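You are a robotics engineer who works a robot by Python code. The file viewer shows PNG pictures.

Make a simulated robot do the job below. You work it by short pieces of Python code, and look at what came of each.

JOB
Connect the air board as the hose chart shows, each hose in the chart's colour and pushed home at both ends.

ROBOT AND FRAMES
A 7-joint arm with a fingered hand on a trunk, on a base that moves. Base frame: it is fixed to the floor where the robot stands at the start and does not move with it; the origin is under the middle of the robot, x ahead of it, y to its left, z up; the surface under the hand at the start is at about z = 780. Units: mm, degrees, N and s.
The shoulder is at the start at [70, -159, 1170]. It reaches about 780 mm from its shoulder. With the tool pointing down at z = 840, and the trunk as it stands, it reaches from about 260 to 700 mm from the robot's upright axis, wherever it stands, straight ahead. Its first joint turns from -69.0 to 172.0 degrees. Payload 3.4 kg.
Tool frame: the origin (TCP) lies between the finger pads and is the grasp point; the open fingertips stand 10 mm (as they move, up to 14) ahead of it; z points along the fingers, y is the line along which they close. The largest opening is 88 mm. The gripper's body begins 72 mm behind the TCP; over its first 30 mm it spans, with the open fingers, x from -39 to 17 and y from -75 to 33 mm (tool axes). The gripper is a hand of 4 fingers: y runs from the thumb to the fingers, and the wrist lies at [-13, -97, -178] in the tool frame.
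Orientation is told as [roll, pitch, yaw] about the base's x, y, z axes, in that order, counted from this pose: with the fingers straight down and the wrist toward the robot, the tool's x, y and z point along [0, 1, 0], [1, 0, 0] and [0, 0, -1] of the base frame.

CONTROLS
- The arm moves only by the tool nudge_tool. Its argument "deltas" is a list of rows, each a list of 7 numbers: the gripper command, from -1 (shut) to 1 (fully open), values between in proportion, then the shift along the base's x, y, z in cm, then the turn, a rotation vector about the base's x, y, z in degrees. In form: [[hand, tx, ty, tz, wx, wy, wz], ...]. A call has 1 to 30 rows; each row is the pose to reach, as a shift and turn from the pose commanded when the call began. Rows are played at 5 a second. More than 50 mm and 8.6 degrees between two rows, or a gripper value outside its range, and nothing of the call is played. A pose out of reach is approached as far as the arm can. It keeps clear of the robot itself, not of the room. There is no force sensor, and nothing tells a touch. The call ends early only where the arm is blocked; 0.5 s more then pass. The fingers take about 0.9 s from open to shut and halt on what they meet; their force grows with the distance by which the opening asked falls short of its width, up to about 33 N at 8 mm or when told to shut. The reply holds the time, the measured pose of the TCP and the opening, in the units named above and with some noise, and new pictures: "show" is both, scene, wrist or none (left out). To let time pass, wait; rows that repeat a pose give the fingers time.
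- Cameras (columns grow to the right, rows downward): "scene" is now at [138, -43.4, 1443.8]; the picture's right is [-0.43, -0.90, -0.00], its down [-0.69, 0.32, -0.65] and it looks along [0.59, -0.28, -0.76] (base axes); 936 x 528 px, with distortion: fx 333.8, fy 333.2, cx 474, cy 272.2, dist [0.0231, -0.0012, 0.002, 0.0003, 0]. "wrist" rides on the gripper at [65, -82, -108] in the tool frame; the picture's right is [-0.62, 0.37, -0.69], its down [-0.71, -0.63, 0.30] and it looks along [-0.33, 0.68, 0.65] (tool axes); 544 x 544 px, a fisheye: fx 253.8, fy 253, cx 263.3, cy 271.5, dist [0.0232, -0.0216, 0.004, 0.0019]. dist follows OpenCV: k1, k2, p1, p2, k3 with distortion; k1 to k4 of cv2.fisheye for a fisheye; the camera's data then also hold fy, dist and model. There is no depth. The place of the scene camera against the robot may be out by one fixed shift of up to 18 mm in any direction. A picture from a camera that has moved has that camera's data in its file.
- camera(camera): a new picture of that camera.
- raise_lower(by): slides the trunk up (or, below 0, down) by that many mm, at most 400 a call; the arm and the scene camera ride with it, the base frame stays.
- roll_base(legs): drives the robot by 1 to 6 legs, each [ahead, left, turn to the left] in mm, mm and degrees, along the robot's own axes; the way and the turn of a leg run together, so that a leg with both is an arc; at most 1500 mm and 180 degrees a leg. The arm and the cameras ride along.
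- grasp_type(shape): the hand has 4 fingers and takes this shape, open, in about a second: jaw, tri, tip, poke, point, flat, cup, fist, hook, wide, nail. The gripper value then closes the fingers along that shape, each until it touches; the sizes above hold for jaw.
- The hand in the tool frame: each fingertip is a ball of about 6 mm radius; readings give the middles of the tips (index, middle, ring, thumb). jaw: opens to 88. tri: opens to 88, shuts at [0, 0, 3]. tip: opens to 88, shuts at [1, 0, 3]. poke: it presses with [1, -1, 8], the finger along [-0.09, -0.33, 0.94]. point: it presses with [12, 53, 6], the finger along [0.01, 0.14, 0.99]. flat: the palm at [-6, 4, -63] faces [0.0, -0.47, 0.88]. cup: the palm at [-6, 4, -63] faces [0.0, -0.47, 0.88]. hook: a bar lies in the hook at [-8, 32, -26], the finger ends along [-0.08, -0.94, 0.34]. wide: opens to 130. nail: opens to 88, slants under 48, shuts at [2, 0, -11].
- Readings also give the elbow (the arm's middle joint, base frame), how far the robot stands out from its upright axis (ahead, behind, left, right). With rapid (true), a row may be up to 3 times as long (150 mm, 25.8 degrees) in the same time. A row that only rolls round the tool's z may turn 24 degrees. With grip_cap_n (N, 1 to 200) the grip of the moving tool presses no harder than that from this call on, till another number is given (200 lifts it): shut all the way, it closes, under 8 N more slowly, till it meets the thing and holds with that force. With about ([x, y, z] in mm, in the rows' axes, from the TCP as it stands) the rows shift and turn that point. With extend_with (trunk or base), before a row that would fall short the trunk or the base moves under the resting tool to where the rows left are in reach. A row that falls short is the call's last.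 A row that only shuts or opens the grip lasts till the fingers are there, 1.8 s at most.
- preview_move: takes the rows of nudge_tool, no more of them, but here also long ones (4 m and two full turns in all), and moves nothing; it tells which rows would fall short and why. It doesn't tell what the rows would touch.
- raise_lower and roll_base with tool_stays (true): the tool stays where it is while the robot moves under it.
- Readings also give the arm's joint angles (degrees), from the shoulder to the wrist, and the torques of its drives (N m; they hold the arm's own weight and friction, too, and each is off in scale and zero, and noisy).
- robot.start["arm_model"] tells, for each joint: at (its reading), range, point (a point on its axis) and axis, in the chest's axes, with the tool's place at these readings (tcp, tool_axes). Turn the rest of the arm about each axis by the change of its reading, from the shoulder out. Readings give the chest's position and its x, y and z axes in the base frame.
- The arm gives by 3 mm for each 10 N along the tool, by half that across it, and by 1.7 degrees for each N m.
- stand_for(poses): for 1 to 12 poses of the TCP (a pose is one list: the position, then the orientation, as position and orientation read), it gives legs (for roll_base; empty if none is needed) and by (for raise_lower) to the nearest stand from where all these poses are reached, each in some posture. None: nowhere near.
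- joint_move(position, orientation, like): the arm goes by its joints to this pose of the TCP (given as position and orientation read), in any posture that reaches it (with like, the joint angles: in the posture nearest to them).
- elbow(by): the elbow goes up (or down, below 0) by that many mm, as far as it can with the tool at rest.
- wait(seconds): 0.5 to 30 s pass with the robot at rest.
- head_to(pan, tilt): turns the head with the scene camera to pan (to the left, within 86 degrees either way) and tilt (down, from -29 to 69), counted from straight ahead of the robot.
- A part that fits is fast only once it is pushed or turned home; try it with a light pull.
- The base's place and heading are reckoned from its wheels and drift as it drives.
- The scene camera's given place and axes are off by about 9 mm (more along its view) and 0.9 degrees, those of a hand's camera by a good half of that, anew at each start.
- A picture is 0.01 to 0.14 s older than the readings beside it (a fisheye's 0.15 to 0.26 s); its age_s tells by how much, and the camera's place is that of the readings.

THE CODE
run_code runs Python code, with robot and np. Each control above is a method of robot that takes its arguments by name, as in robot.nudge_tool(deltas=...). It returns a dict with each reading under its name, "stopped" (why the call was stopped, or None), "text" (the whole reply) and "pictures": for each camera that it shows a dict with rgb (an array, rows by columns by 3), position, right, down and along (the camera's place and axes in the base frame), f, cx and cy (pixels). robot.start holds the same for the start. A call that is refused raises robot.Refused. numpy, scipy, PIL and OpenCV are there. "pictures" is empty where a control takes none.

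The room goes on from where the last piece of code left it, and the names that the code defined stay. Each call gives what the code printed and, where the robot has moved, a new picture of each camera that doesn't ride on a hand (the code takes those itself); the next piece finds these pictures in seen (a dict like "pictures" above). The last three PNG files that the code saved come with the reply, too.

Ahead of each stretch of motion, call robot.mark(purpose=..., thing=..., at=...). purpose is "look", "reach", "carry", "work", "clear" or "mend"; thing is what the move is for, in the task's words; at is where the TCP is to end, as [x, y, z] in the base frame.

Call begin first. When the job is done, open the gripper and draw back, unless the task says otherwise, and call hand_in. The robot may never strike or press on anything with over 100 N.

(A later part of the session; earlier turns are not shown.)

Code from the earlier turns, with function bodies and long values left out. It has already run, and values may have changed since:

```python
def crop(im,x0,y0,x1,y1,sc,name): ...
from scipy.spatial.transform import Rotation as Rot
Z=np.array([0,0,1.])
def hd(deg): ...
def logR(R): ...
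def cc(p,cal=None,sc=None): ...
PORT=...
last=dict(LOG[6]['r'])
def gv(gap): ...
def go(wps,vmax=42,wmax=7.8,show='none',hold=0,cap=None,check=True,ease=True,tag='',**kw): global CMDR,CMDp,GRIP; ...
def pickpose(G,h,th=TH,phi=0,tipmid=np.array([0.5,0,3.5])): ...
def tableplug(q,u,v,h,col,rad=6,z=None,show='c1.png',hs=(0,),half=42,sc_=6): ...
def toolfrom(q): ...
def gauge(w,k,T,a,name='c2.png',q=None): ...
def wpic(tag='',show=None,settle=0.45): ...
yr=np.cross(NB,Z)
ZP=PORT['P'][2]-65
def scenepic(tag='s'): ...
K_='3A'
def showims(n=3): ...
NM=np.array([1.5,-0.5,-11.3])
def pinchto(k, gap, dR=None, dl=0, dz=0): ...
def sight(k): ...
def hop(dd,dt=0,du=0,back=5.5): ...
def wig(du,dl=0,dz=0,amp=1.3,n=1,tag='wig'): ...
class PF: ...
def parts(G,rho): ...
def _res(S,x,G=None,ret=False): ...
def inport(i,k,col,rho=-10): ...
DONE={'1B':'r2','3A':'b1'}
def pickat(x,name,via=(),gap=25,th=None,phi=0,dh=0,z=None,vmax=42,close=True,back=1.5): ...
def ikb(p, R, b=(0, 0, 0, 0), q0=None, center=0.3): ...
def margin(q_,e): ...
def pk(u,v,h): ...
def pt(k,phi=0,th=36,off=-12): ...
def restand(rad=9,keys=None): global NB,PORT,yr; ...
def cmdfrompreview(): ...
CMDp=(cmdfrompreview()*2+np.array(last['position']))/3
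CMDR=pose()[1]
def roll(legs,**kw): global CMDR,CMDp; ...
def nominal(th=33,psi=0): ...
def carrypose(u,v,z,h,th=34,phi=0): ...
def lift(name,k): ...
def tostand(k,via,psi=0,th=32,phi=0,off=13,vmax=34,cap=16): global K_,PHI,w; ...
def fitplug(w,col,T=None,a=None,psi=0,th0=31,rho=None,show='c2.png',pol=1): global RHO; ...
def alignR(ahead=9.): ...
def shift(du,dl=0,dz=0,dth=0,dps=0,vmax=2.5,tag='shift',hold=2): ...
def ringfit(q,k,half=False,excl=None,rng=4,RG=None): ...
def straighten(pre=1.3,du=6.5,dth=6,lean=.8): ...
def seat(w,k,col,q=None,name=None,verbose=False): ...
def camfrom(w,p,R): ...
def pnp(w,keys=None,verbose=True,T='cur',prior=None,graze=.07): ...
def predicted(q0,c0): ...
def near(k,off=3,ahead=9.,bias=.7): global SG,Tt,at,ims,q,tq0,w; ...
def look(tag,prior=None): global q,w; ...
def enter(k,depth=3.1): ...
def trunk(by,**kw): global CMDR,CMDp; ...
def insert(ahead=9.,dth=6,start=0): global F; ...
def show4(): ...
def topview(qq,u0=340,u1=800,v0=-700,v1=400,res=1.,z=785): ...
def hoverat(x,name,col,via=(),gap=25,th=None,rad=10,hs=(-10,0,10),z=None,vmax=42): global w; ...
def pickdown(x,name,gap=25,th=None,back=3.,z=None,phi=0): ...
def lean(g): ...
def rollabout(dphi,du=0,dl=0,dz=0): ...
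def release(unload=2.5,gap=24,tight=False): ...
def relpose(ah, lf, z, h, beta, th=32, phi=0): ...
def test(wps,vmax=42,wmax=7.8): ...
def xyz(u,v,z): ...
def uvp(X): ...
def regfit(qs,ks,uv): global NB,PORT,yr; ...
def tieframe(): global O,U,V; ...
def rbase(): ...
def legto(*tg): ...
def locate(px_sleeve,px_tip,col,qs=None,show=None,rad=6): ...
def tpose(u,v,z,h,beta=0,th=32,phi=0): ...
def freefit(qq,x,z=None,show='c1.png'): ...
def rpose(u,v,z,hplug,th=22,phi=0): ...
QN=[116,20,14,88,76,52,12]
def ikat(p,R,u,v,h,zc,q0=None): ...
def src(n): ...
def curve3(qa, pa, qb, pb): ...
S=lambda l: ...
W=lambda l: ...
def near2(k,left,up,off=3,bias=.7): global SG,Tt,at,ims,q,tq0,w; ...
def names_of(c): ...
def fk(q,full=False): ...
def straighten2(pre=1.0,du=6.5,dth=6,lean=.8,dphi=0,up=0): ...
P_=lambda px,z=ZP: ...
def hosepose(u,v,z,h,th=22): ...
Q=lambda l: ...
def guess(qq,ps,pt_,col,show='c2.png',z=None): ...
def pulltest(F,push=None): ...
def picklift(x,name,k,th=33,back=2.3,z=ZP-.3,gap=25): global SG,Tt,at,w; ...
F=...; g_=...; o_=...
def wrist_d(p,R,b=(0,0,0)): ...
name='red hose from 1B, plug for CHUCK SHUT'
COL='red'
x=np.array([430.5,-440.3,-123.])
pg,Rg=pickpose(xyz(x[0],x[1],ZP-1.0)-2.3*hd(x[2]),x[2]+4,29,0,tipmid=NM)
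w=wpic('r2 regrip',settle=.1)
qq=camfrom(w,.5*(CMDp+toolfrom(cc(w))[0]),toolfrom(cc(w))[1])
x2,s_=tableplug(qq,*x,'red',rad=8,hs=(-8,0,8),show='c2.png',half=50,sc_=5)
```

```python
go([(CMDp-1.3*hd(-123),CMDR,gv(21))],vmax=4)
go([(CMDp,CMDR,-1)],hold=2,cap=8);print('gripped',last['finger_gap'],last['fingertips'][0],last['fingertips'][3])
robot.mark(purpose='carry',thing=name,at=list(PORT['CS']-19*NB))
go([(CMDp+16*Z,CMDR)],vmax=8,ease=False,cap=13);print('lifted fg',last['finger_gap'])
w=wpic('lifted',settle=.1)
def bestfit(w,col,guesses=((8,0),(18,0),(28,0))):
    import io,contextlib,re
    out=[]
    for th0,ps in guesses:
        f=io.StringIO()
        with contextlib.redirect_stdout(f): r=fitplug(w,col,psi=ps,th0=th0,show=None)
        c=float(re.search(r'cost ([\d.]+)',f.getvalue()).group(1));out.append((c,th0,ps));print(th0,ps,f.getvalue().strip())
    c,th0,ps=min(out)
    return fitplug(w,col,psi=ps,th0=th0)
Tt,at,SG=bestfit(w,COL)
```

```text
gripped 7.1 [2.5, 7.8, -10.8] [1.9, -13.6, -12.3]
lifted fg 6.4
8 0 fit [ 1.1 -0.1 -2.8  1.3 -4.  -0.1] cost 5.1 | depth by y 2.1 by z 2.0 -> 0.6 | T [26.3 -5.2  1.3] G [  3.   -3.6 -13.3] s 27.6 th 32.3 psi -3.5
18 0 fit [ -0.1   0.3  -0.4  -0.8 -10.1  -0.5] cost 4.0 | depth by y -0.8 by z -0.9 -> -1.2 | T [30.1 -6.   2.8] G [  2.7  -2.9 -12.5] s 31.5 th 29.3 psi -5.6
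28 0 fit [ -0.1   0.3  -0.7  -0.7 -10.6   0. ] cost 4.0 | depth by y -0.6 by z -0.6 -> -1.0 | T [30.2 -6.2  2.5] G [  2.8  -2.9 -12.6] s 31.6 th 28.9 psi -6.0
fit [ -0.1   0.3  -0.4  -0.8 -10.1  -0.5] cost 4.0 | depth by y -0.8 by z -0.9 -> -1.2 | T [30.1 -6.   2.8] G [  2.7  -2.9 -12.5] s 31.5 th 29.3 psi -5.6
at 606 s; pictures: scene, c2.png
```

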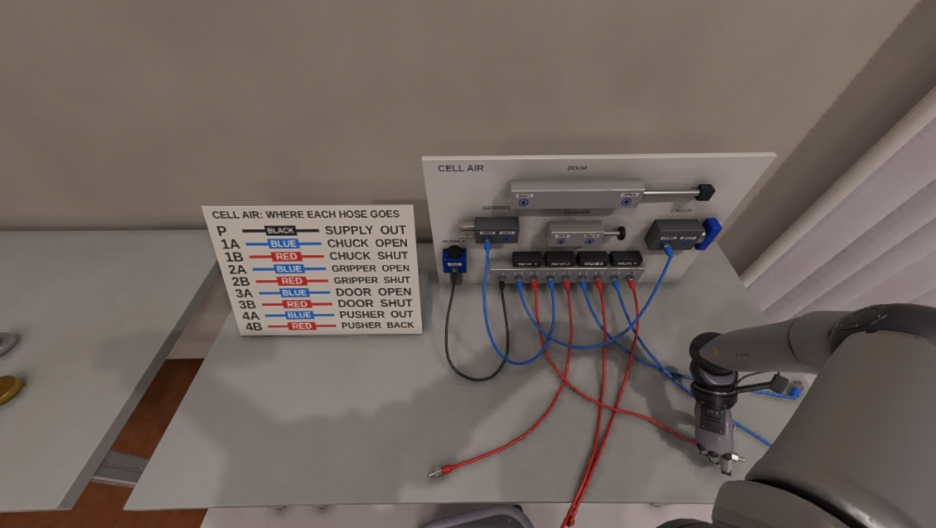

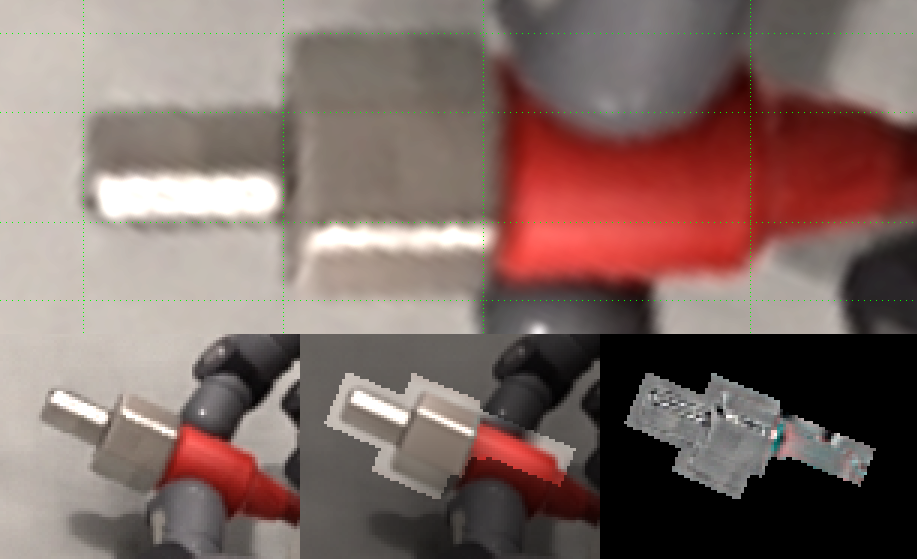

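```python
car=[tpose(475,-470,850,-100,5),tpose(565,-490,912,-66,8),tpose(655,-468,955,-30,5,phi=5),tpose(705,-440,968,-8,1,phi=9)]
print(test(car+[pt('CS',10,29,13),pt('CS',10,36,-14)]))
tostand('CS',car,psi=0,th=29,phi=10,cap=15,vmax=32)
Tt,at,SG=bestfit(w,COL);q=gauge(w,K_,Tt,at,name='c1.png');print('cam',uvp(q['position']))
crop(w['rgb'],0,0,544,544,2,'c3.png')
```

```text
(17, 'every row is in reach')
fg 5.9 [4.0, 6.8, -9.5] [2.8, -12.7, -11.9] lag [ 0.2  0.6 -2.1]
8 0 fit [  0.4   0.    1.8   0.6  -1.5 -10.7] cost 3.7 | depth by y -2.8 by z -3.1 -> -2.5 | T [33.5 -3.8 -2.5] G [  3.   -3.  -11.8] s 32.0 th 17.0 psi -1.5
18 0 fit [  0.3   0.    1.9   0.9  -1.4 -11.1] cost 3.7 | depth by y -2.9 by z -3.1 -> -2.6 | T [33.4 -3.8 -2.4] G [  3.   -2.9 -11.8] s 31.9 th 17.3 psi -1.5
28 0 fit [  0.3   0.    0.4   0.7  -3.2 -11.2] cost 3.7 | depth by y -1.8 by z -2.2 -> -1.9 | T [33.7 -4.6 -3.4] G [  2.9  -3.2 -12. ] s 32.0 th 15.7 psi -2.6
fit [  0.4   0.    1.8   0.6  -1.5 -10.7] cost 3.7 | depth by y -2.8 by z -3.1 -> -2.5 | T [33.5 -3.8 -2.5] G [  3.   -3.  -11.8] s 32.0 th 17.0 psi -1.5
pnp 3A 0.91 (0.4,-0.3) 3B 0.84 (-0.2,0.0) 4A 0.92 (-0.3,0.4) 4B 0.92 (0.0,0.2) CO 0.94 (0.2,-0.0) CS 0.94 (0.0,-0.0) | d [-2.14 -0.31  0.14] [0.05 0.09 0.  ]
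tip to port CS: before face 14.9, left -0.1, up 5.8; axis left -0.5 deg, up 12.1 deg
cam [ 755.6 -364.6 1092.7]
at 610 s; pictures: scene, c2.png, c1.png, c3.png
```

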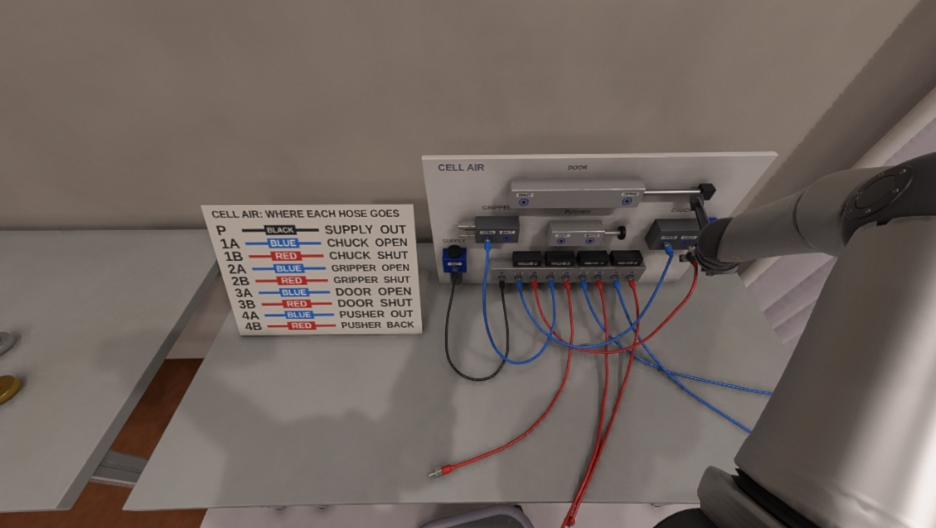

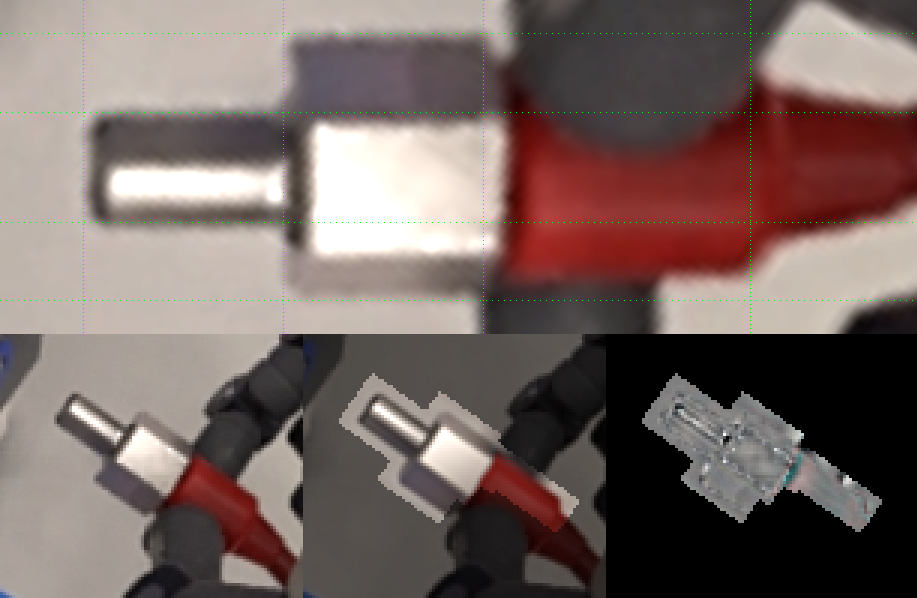

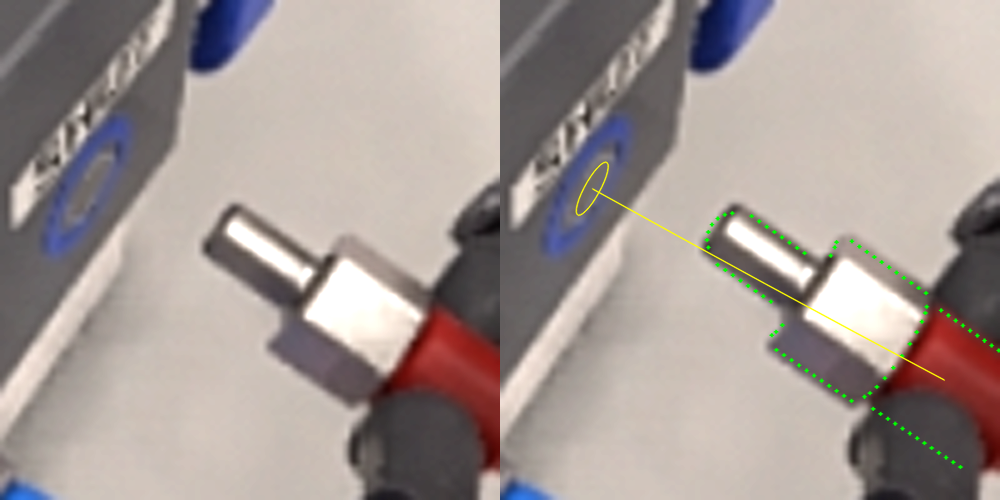

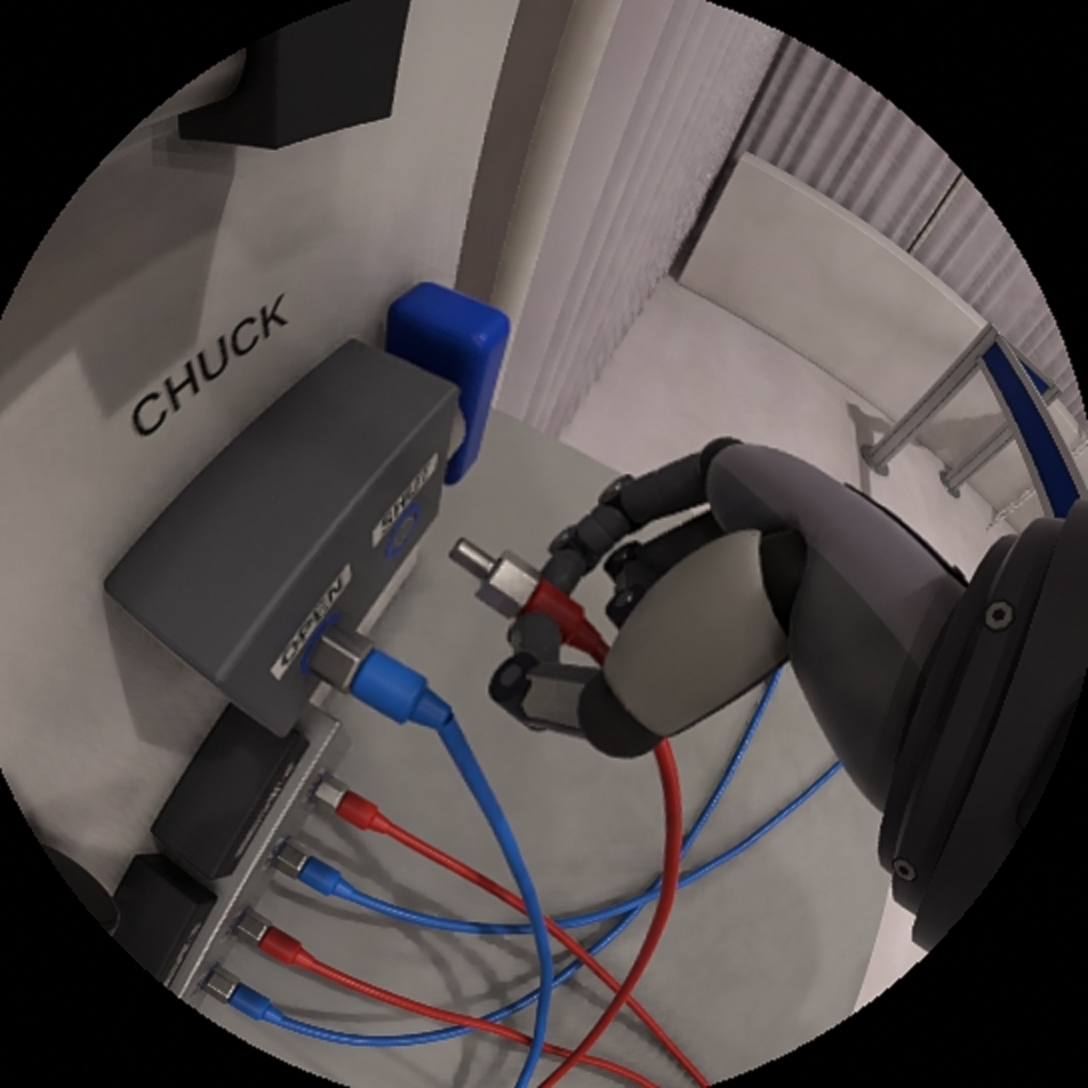

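```python
def insert2(ahead=9.,dth=6,start=0,dl=1.0,dz=-.6):
    global F,g_,o_
    if start<1:
        near(K_,ahead=ahead);p,R=toolfrom(q);e=p+R@Tt-PORT[K_]
        if np.linalg.norm(e-NB*(e@NB))>2.5 or last['finger_gap']<3.5: return 'near?'
    if start<2:
        g_,o_,F=enter(K_)
        if not(8<g_<11.15 and F[0]<3.8): return 'enter?'
    if start<3:
        g_,o_,F=straighten2(dth=dth,pre=1.2,du=6.3,lean=.5)
        if not(g_<7.5 and F[0]<11 and last['finger_gap']>3.5 and abs(o_)<1.3): return 'straighten?'
    g_,o_,F=wig(g_+3.3-.4*max(0,F[0]-6.5),dl-.8*o_,dz+.6*o_,amp=1.3,n=2)
    return 'home' if g_<.35 else 'wig?'
r_=insert2(ahead=16,dth=5);print(r_,last['fingertips'][0],last['fingertips'][3]);show4()
```

```text
lean kept 6.2 deg
fit [ -0.2  -0.2   1.9  -1.   -2.9 -10.2] cost 4.3 | depth by y -2.7 by z -3.1 -> -2.5 | T [33.8 -3.9 -3.4] G [  3.   -3.  -11.8] s 31.9 th 15.2 psi -1.6
depth change -0.8
pnp 3A 0.96 (0.4,0.0) 3B 0.88 (-0.2,-0.0) 4A 0.88 (0.2,0.4) CO 0.94 (-0.1,-0.4) CS 0.89 (0.0,-0.0) | d [-0.26 -0.2   0.11] [0.   0.28 0.13]
tip to port CS: before face 3.7, left -0.5, up 0.8; axis left 2.6 deg, up 6.4 deg
enter: gap 10.7 off 0.5 | F [ 0.7 -0.3 -0.1] fg 5.9 | pinch before 29.2 left -1.3 up -3.7 | tip(est) before -2.5 deep 0.0 across 0.2 | cam before 13 | 2 rings
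straighten: gap 6.1 off -0.5 | F [ 7.4 -0.3 -0.8] fg 6.0 | pinch before 24.9 left -1.4 up -0.7 | tip(est) before -6.4 deep -4.9 across -2.7 | cam before 19 | 2 rings
wig: gap 0.3 off 0.7 | F [8.  1.2 2.7] fg 6.5 | pinch before 17.3 left -0.1 up -1.9 | tip(est) before -14.0 deep -4.5 across -1.0 | cam before 11 | 2 rings
home [2.6, 6.8, -9.4] [2.8, -12.7, -11.9]
at 617 s; pictures: scene, c1.png
```

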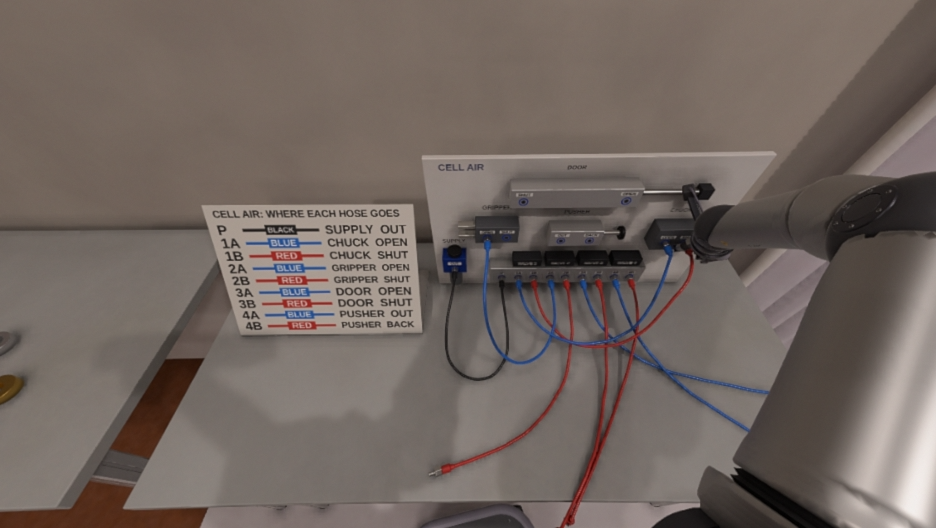

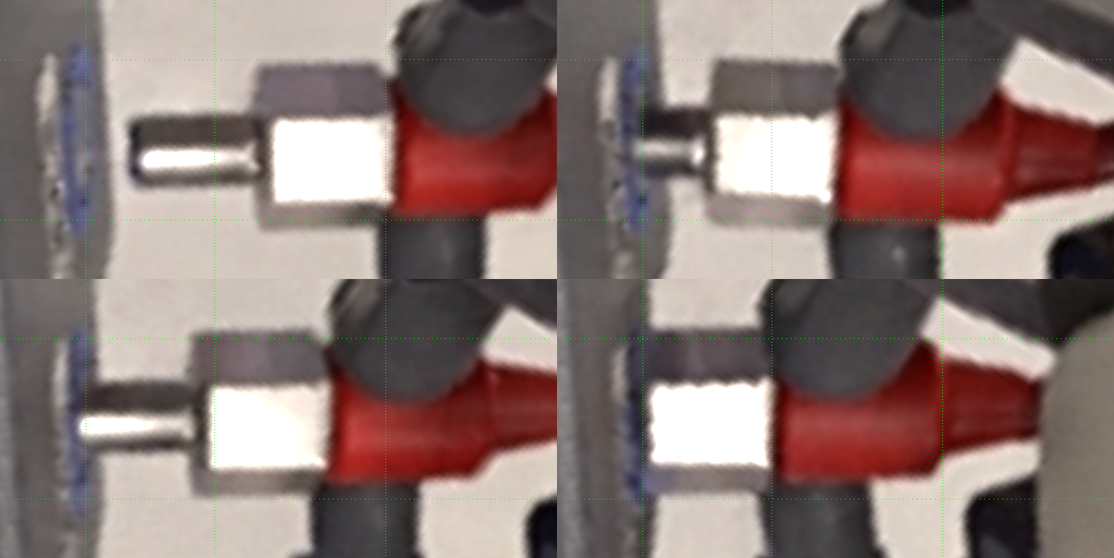

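```python
g_,o_,F=wig(2.2,-.5,.3,amp=.9,n=1)
g_,o_,F=pulltest(F);showims(3)
qs=scenepic();crop(qs['rgb'],400,380,700,528,5,'c2.png')
```

```text
wig: gap -0.2 off -0.8 | F [14.2 -2.   0.1] fg 6.5 | pinch before 16.5 left -0.8 up 0.4 | tip(est) before -14.8 deep -6.1 across -2.6 | cam before 10 | 1 rings
pushed with [12.7 -1.3  0.9]
pull: gap 0.6 off 1.0 | F [-4.6  3.   1. ] fg 6.1 | pinch before 19.3 left 1.9 up -0.4 | tip(est) before -12.0 deep -6.8 across 0.1 | cam before 14 | 2 rings
at 619 s; pictures: scene, c1.png, c2.png
```

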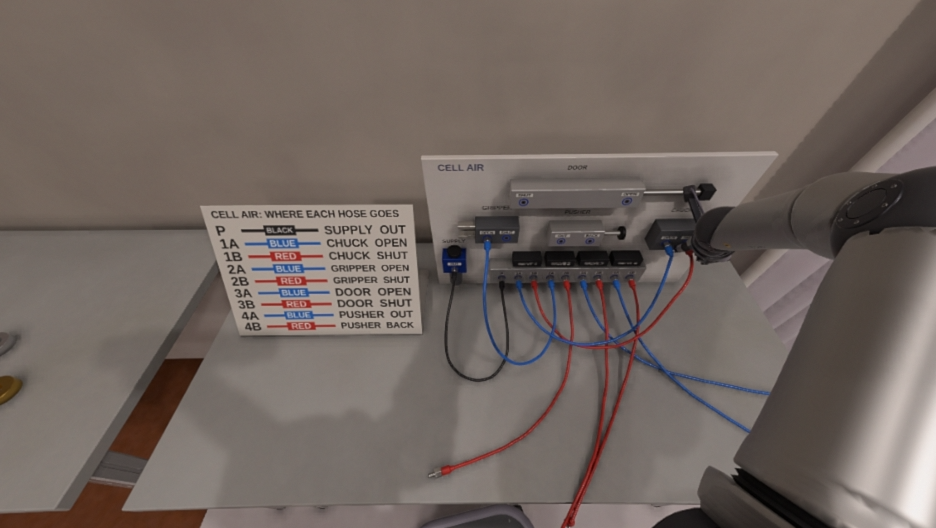

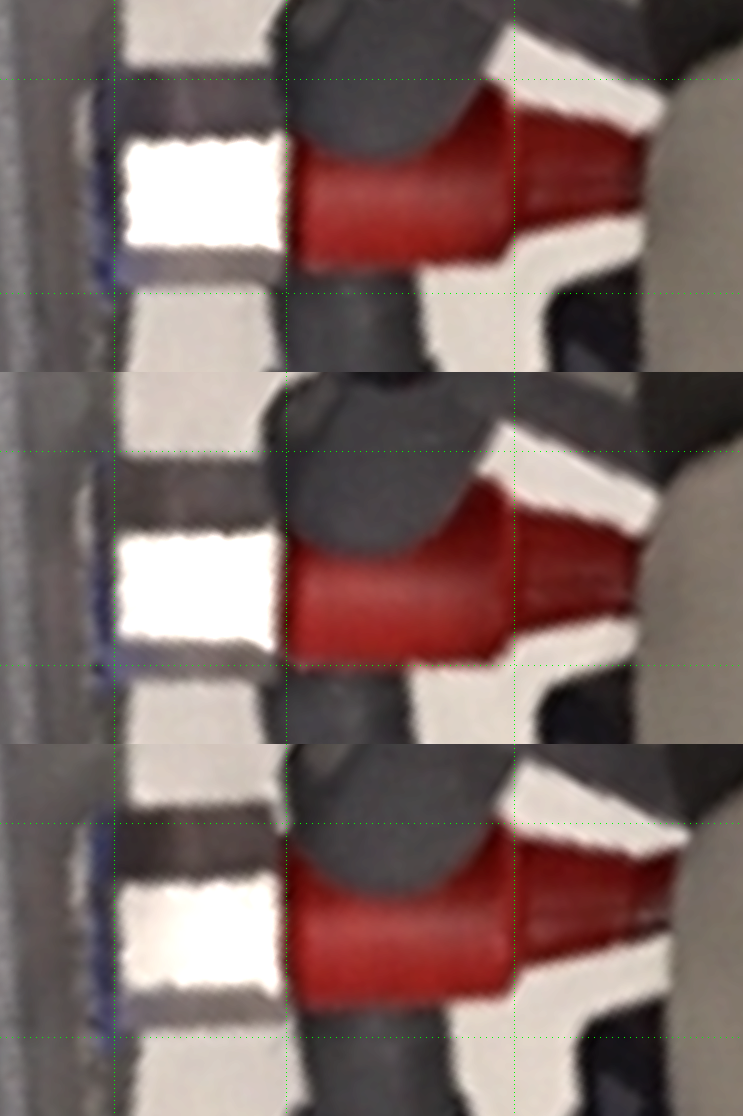

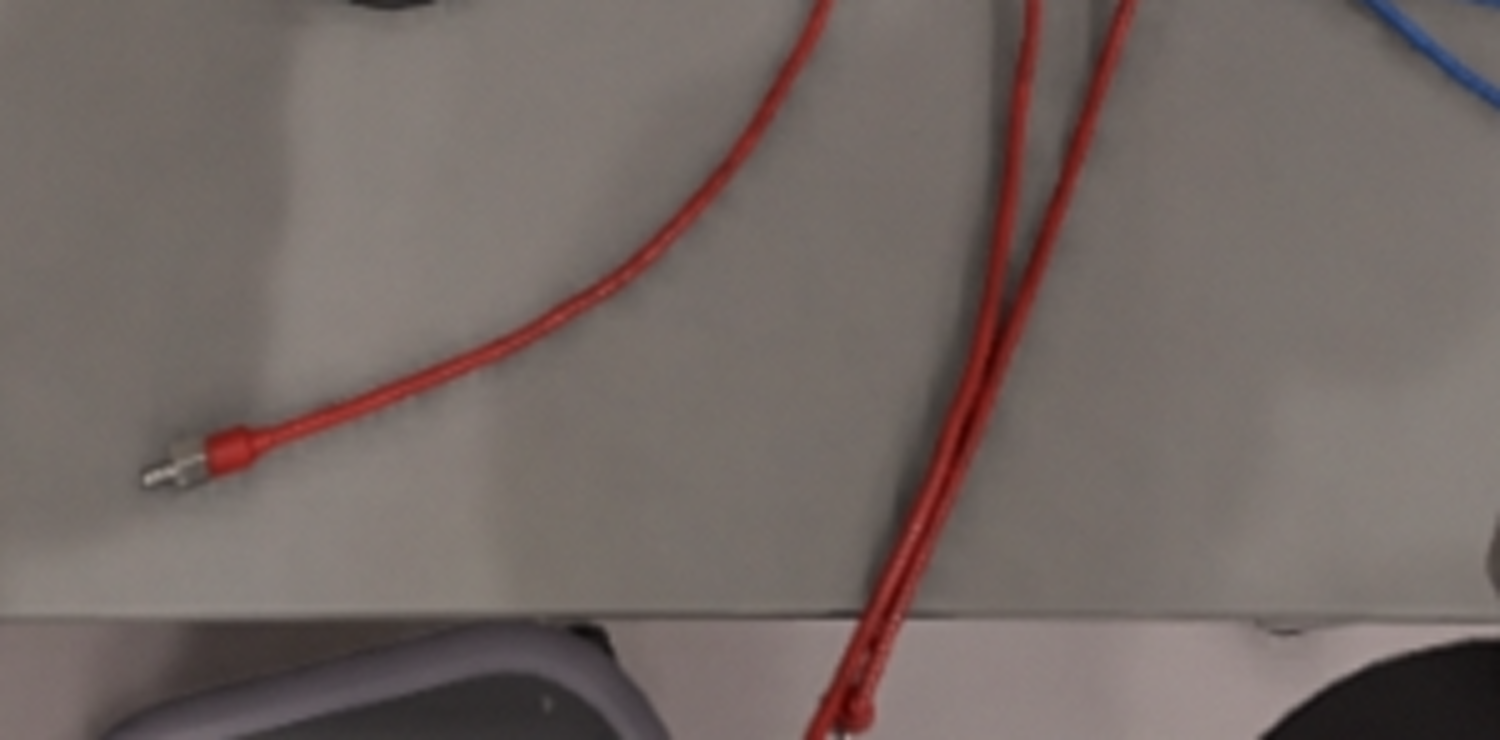

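```python
go([(CMDp-1.6*NB+1.9*yr-.3*Z,CMDR)],vmax=3,hold=2,ease=False);g_,o_,F=look('pull2');showims(3)
```

```text
pull2: gap 1.0 off 0.8 | F [-3.1 -0.9 -1.7] fg 5.9 | pinch before 19.8 left 1.7 up -0.1 | tip(est) before -11.5 deep -7.0 across -0.2 | cam before 14 | 2 rings
at 620 s; pictures: scene, c1.png
```

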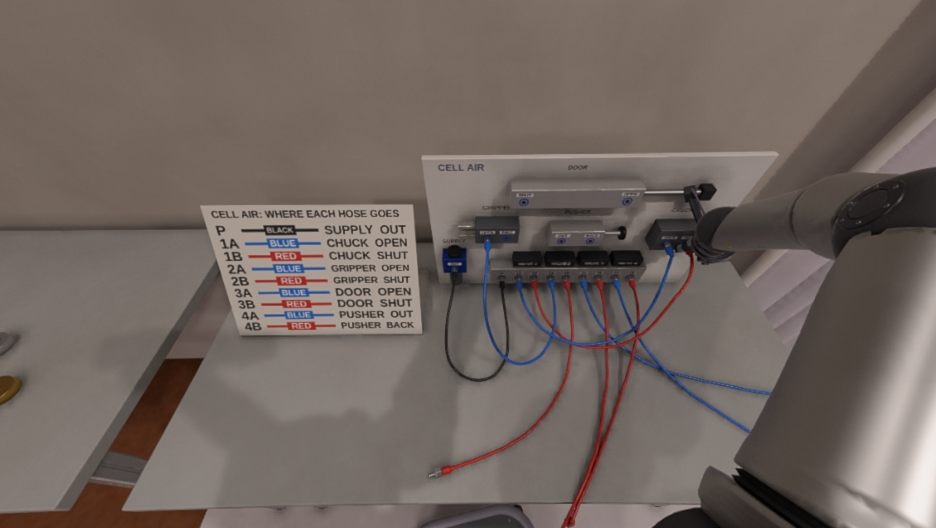

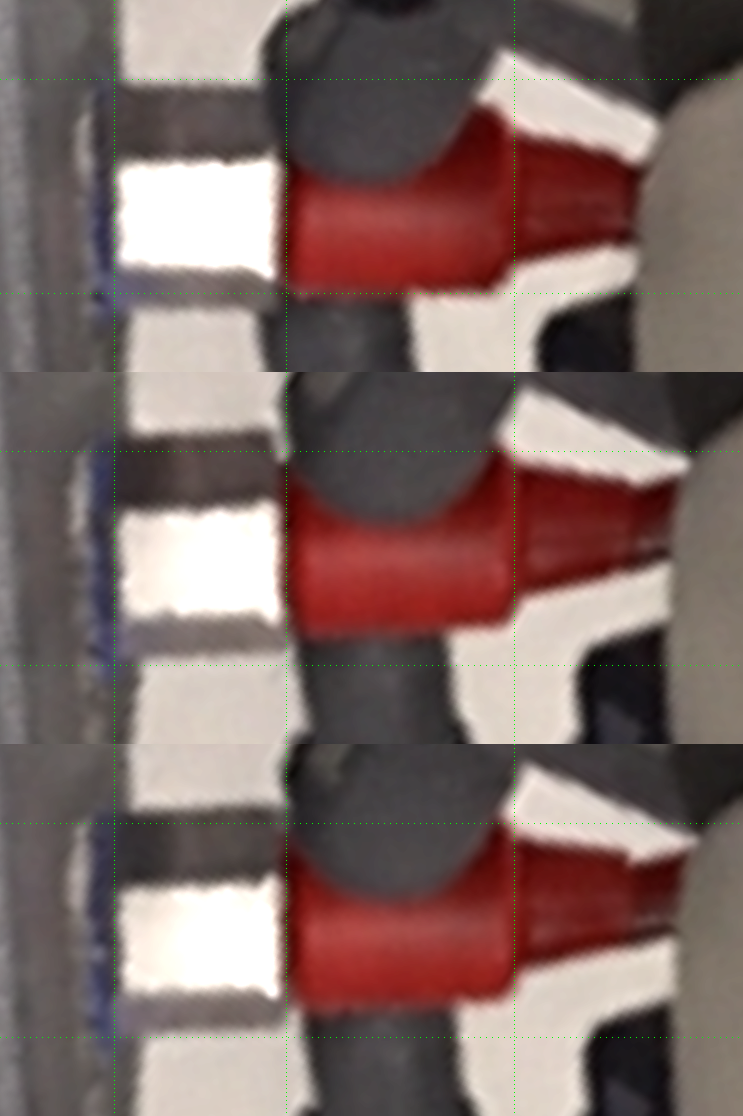

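```python
DONE['CS']='r2'
qs=scenepic();x=locate((400+230/5,380+449/5),(400+142/5,380+480/5),'red',qs,show='c2.png')
pg,Rg=pickpose(xyz(x[0],x[1],ZP-1.3)-3*hd(x[2]),x[2],30,0,tipmid=NM)
out=[(CMDp-16*CMDR[:,2],CMDR),(CMDp-42*CMDR[:,2]+8*Z,CMDR)]
via=[tpose(660,-330,1000,10),tpose(570,-130,920,50),tpose(465,25,860,92)]
wps=out+via+[(pg+45*Z-18*hd(x[2]),Rg),(pg,Rg)]
print(test(wps));print(margin(*ikb(pg,Rg,q0=QN)),ikb(pg,Rg,q0=QN)[0])
car=[(pg+16*Z,Rg),tpose(465,55,850,90,12),tpose(560,-10,920,58,22),tpose(650,-50,975,24,20,phi=5),tpose(708,-57,990,5,6,phi=9)]
for c in car: print(margin(*ikb(*c,q0=QN)),end=' ')
print(test(wps+car+[pt('GS',10,29,13),pt('GS',10,36,-14)]))
```

```text
plug [401.2  63.7 106.6] 0.44
(21, 'would fall short: row 12, 13, 14, 15 (row 12: joint 4 at its end (1 is at the shoulder); short by 25.0 mm and 5.0 degrees; another posture of the arm reaches the last pos')
 16/j4 [ 71.   28.   31.6 127.8 -24.9  69.8 -21.5]
 13/j4  11/j4   5/j4  12/j4  32/j4 (30, 'would fall short: row 10, 11, 12 (row 10: joint 4 at its end (1 is at the shoulder); short by 25.0 mm and 5.0 degrees; another posture of the arm reaches the last pose; w')
at 620 s; pictures: scene, c2.png
```

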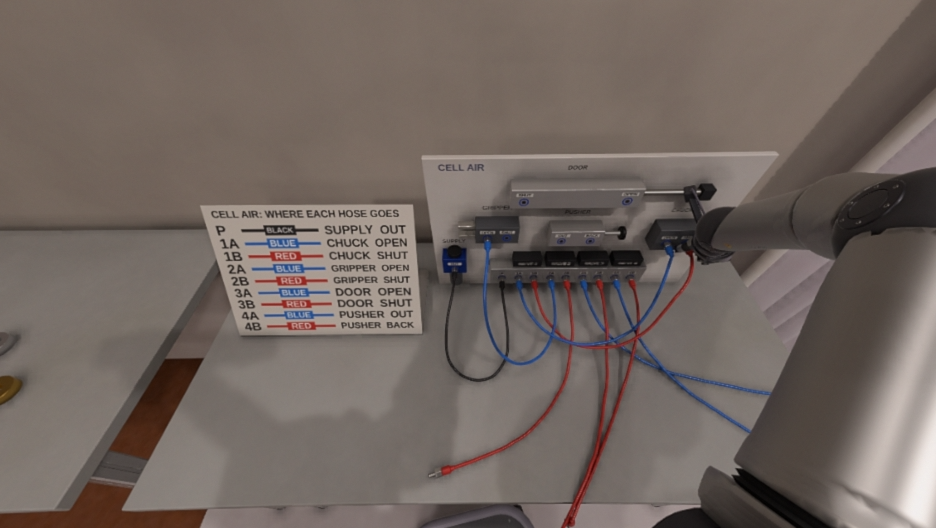

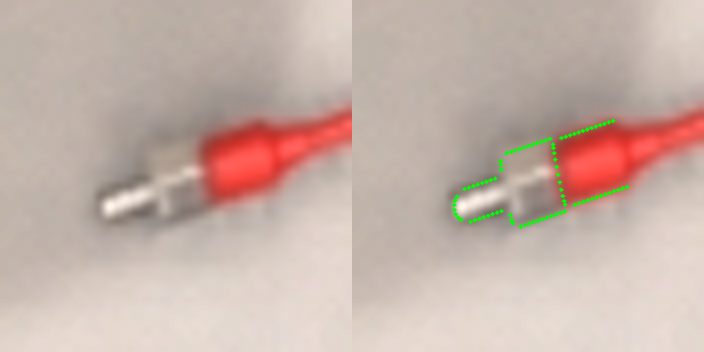

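```python
for via in ([tpose(675,-270,1005,8),tpose(600,-30,950,42),tpose(490,70,870,88)],[tpose(675,-270,1005,0),tpose(620,-40,965,25),tpose(530,70,890,70),tpose(440,62,845,100)]):
    wps=out+via+[(pg+45*Z-18*hd(x[2]),Rg),(pg,Rg)];print(test(wps))
    car=[(pg+16*Z,Rg),tpose(470,60,848,88,12),tpose(570,0,918,54,22),tpose(655,-48,975,22,20,phi=5),tpose(708,-57,990,5,6,phi=9)]
    print(test(wps+car+[pt('GS',10,29,13),pt('GS',10,36,-14)]))
```

```text
(25, 'every row is in reach')
(30, 'every row is in reach')
(27, 'every row is in reach')
(30, 'every row is in reach')
at 620 s; pictures: scene
```

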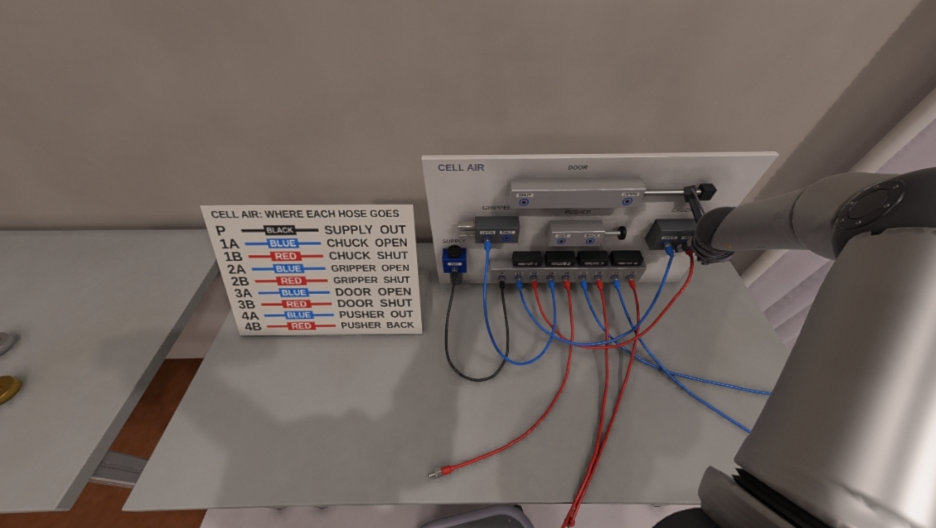

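```python
via=[tpose(675,-270,1005,8),tpose(600,-30,950,42),tpose(490,70,870,88)]
out=release(unload=4.5)
name='red hose from 2B, plug for GRIPPER SHUT';COL='red'
x=hoverat(x,name,COL,via=out+via,th=30,gap=23,vmax=42)
qq=camfrom(w,.5*(CMDp+toolfrom(cc(w))[0]),toolfrom(cc(w))[1]);T_,a_=freefit(qq,x,show='c3.png')
crop(w['rgb'],0,0,544,544,2,'c1.png')
```

```text
plug [402.4  61.5 107.6] 0.34
fit [ 0.  -0.1  0.7 -0.5 -0.4  1.7] cost 3.5 tip [395.2  91.1 786.2] sleeve [403.4  62.2 786.8] heading 105.9 pitch -1.1
at 627 s; pictures: scene, c2.png, c3.png, c1.png
```

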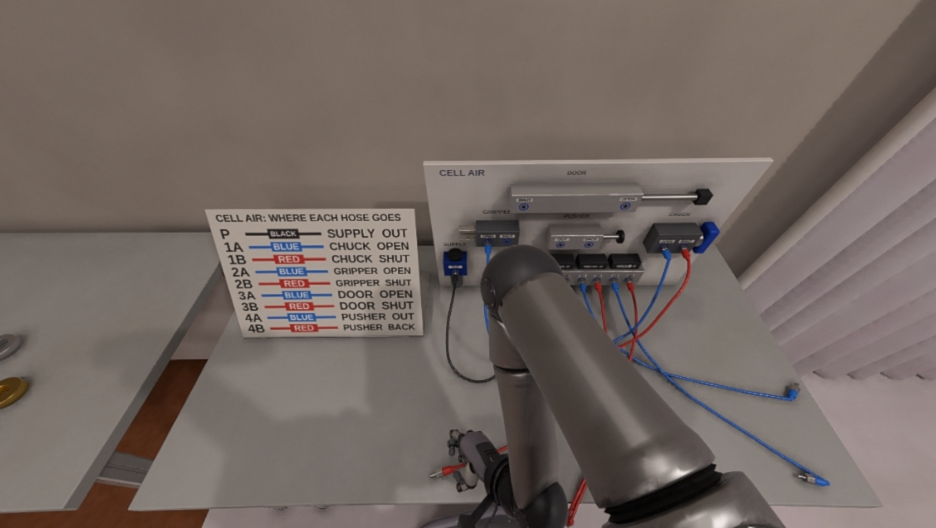

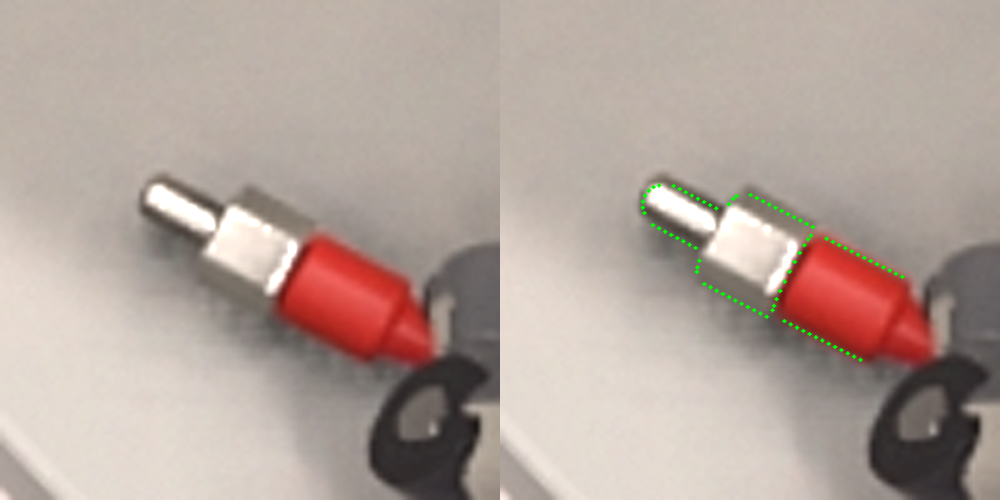

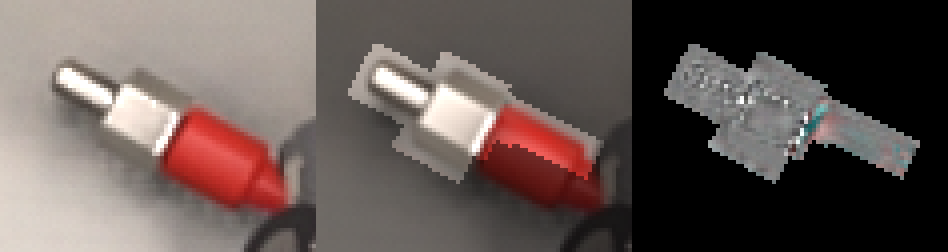

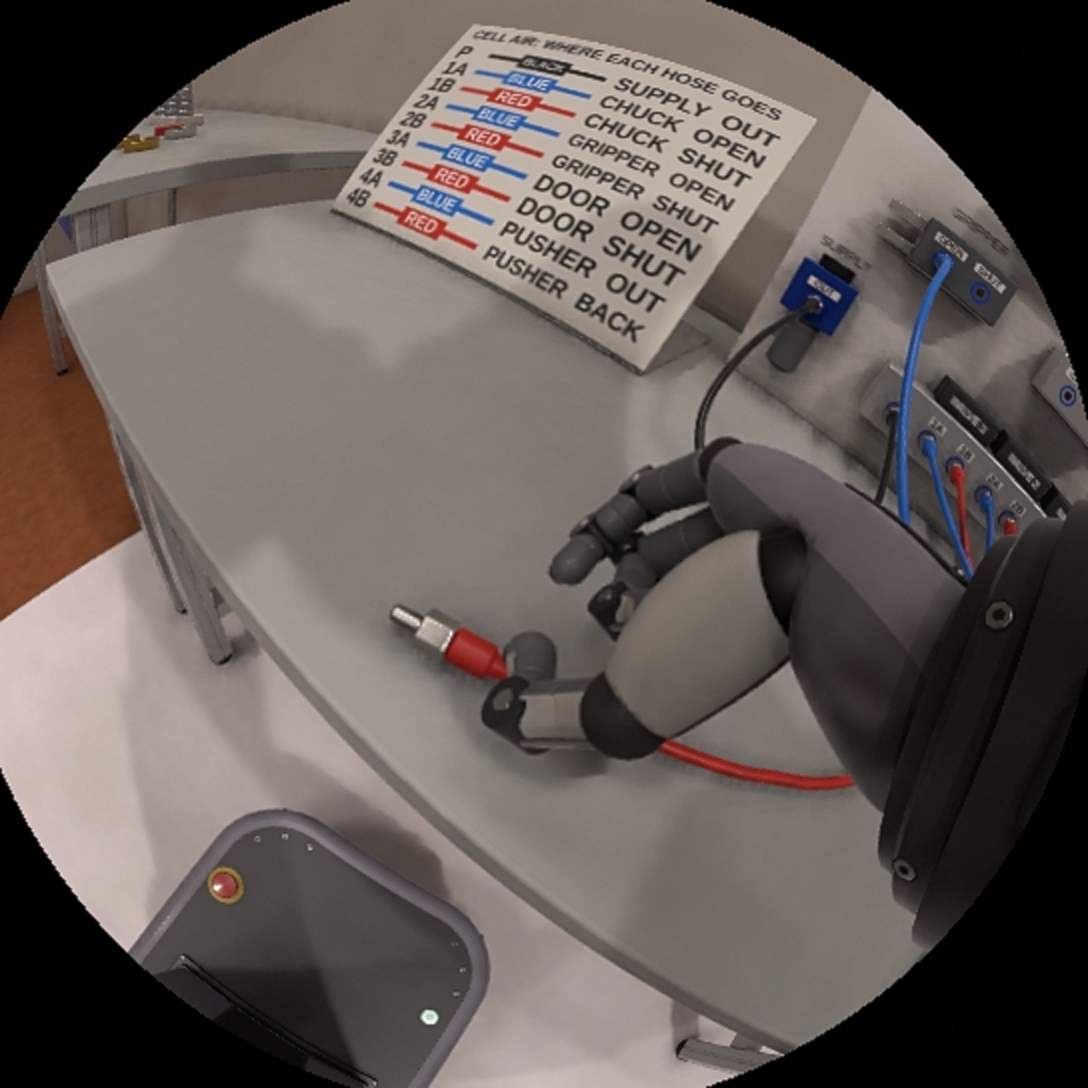

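```python
def picklift(x,name,k,th=30,back=2.5,z=ZP,gap=23):
    global w,Tt,at,SG
    w=pickdown(x,name,th=th,back=back,z=z,gap=gap)
    robot.mark(purpose='carry',thing=name,at=list(PORT[k]-19*NB))
    go([(CMDp+16*Z,CMDR)],vmax=8,ease=False,cap=13);print('lifted fg',last['finger_gap'])
    w=wpic('lifted',settle=.1);Tt,at,SG=bestfit(w,COL);G_=Tt-SG*at
    return 5.2<last['finger_gap']<10.5 and -14.5<G_[2]<-9.5 and 28<SG<36
x=np.array([402.9,61.8,106.5])
ok=picklift(x,name,'GS',th=29,back=2.5,z=ZP+.3);print(ok)
if ok:
    car=[tpose(470,60,848,88,12),tpose(570,0,918,54,22),tpose(655,-48,975,22,20,phi=5),tpose(708,-57,990,5,6,phi=9)]
    tostand('GS',car,psi=0,th=29,phi=10,cap=15,vmax=32)
    Tt,at,SG=bestfit(w,COL,((3,0),(10,0),(18,0),(28,0)));q=gauge(w,K_,Tt,at,name='c1.png');print('cam',uvp(q['position']))
    crop(w['rgb'],0,0,544,544,2,'c3.png')
```

```text
lag [-0.3  0.3  0.1]
gripped 7.3 [3.4, 7.2, -9.9] [1.7, -13.0, -12.0]
lifted fg 6.3
8 0 fit [  1.1  -0.   -1.1   3.1 -16.5  24. ] cost 4.5 | depth by y -3.3 by z -1.1 -> -2.6 | T [34.8 -9.5 -4.8] G [  3.9  -2.4 -13.2] s 32.8 th 15.3 psi -12.6
18 0 fit [  0.2   0.3   1.2  -0.7 -14.5   1.7] cost 4.6 | depth by y -3.6 by z -2.7 -> -3.0 | T [30.  -7.1  3.9] G [  3.   -2.4 -12.3] s 31.9 th 30.9 psi -8.4
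28 0 fit [  0.3   0.3   1.6  -0.8 -14.3   1.7] cost 4.6 | depth by y -4.0 by z -3.0 -> -3.2 | T [30.  -6.9  4.2] G [  3.   -2.3 -12.3] s 32.0 th 31.3 psi -8.3
fit [  1.1  -0.   -1.1   3.1 -16.5  24. ] cost 4.5 | depth by y -3.3 by z -1.1 -> -2.6 | T [34.8 -9.5 -4.8] G [  3.9  -2.4 -13.2] s 32.8 th 15.3 psi -12.6
True
fg 6.2 [3.4, 8.3, -9.3] [3.1, -12.3, -11.3] lag [ 1.8 -0.7 -0.8]
3 0 fit [  0.4   0.1   1.8   0.8  -3.3 -11.5] cost 4.3 | depth by y -2.4 by z -2.3 -> -2.2 | T [33.7 -4.1 -2.6] G [  3.   -2.5 -12.2] s 32.2 th 17.5 psi -2.7
10 0 fit [  0.3   0.1   1.8   0.6  -3.  -11.8] cost 4.4 | depth by y -2.2 by z -2.0 -> -2.1 | T [33.7 -3.9 -2.5] G [  3.   -2.6 -12.3] s 32.2 th 17.7 psi -2.4
18 0 fit [  0.3   0.    2.8   0.5  -2.2 -11. ] cost 4.4 | depth by y -3.2 by z -2.9 -> -2.7 | T [33.5 -3.4 -2. ] G [  3.1  -2.4 -12.1] s 32.1 th 18.3 psi -1.8
28 0 fit [  0.4  -0.    2.8  -0.   -2.9 -10.1] cost 4.4 | depth by y -3.3 by z -3.1 -> -2.8 | T [33.7 -3.4 -2.4] G [  3.1  -2.4 -12. ] s 32.1 th 17.4 psi -1.8
fit [  0.4   0.1   1.8   0.8  -3.3 -11.5] cost 4.3 | depth by y -2.4 by z -2.3 -> -2.2 | T [33.7 -4.1 -2.6] G [  3.   -2.5 -12.2] s 32.2 th 17.5 psi -2.7
pnp 1A 0.93 (0.2,0.6) GO 0.94 (0.2,-0.2) GS 0.95 (-0.0,0.0) PO 0.88 (0.2,-0.2) PB 0.90 (-0.1,-0.1) DS 0.99 (-0.0,-0.0) | d [-0.76  0.25  0.97] [0.03 0.16 0.01]
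tip to port GS: before face 12.8, left -1.0, up 5.8; axis left 0.8 deg, up 11.6 deg
cam [ 754.4    9.9 1111.6]
at 636 s; pictures: scene, c2.png, c1.png, c3.png
```

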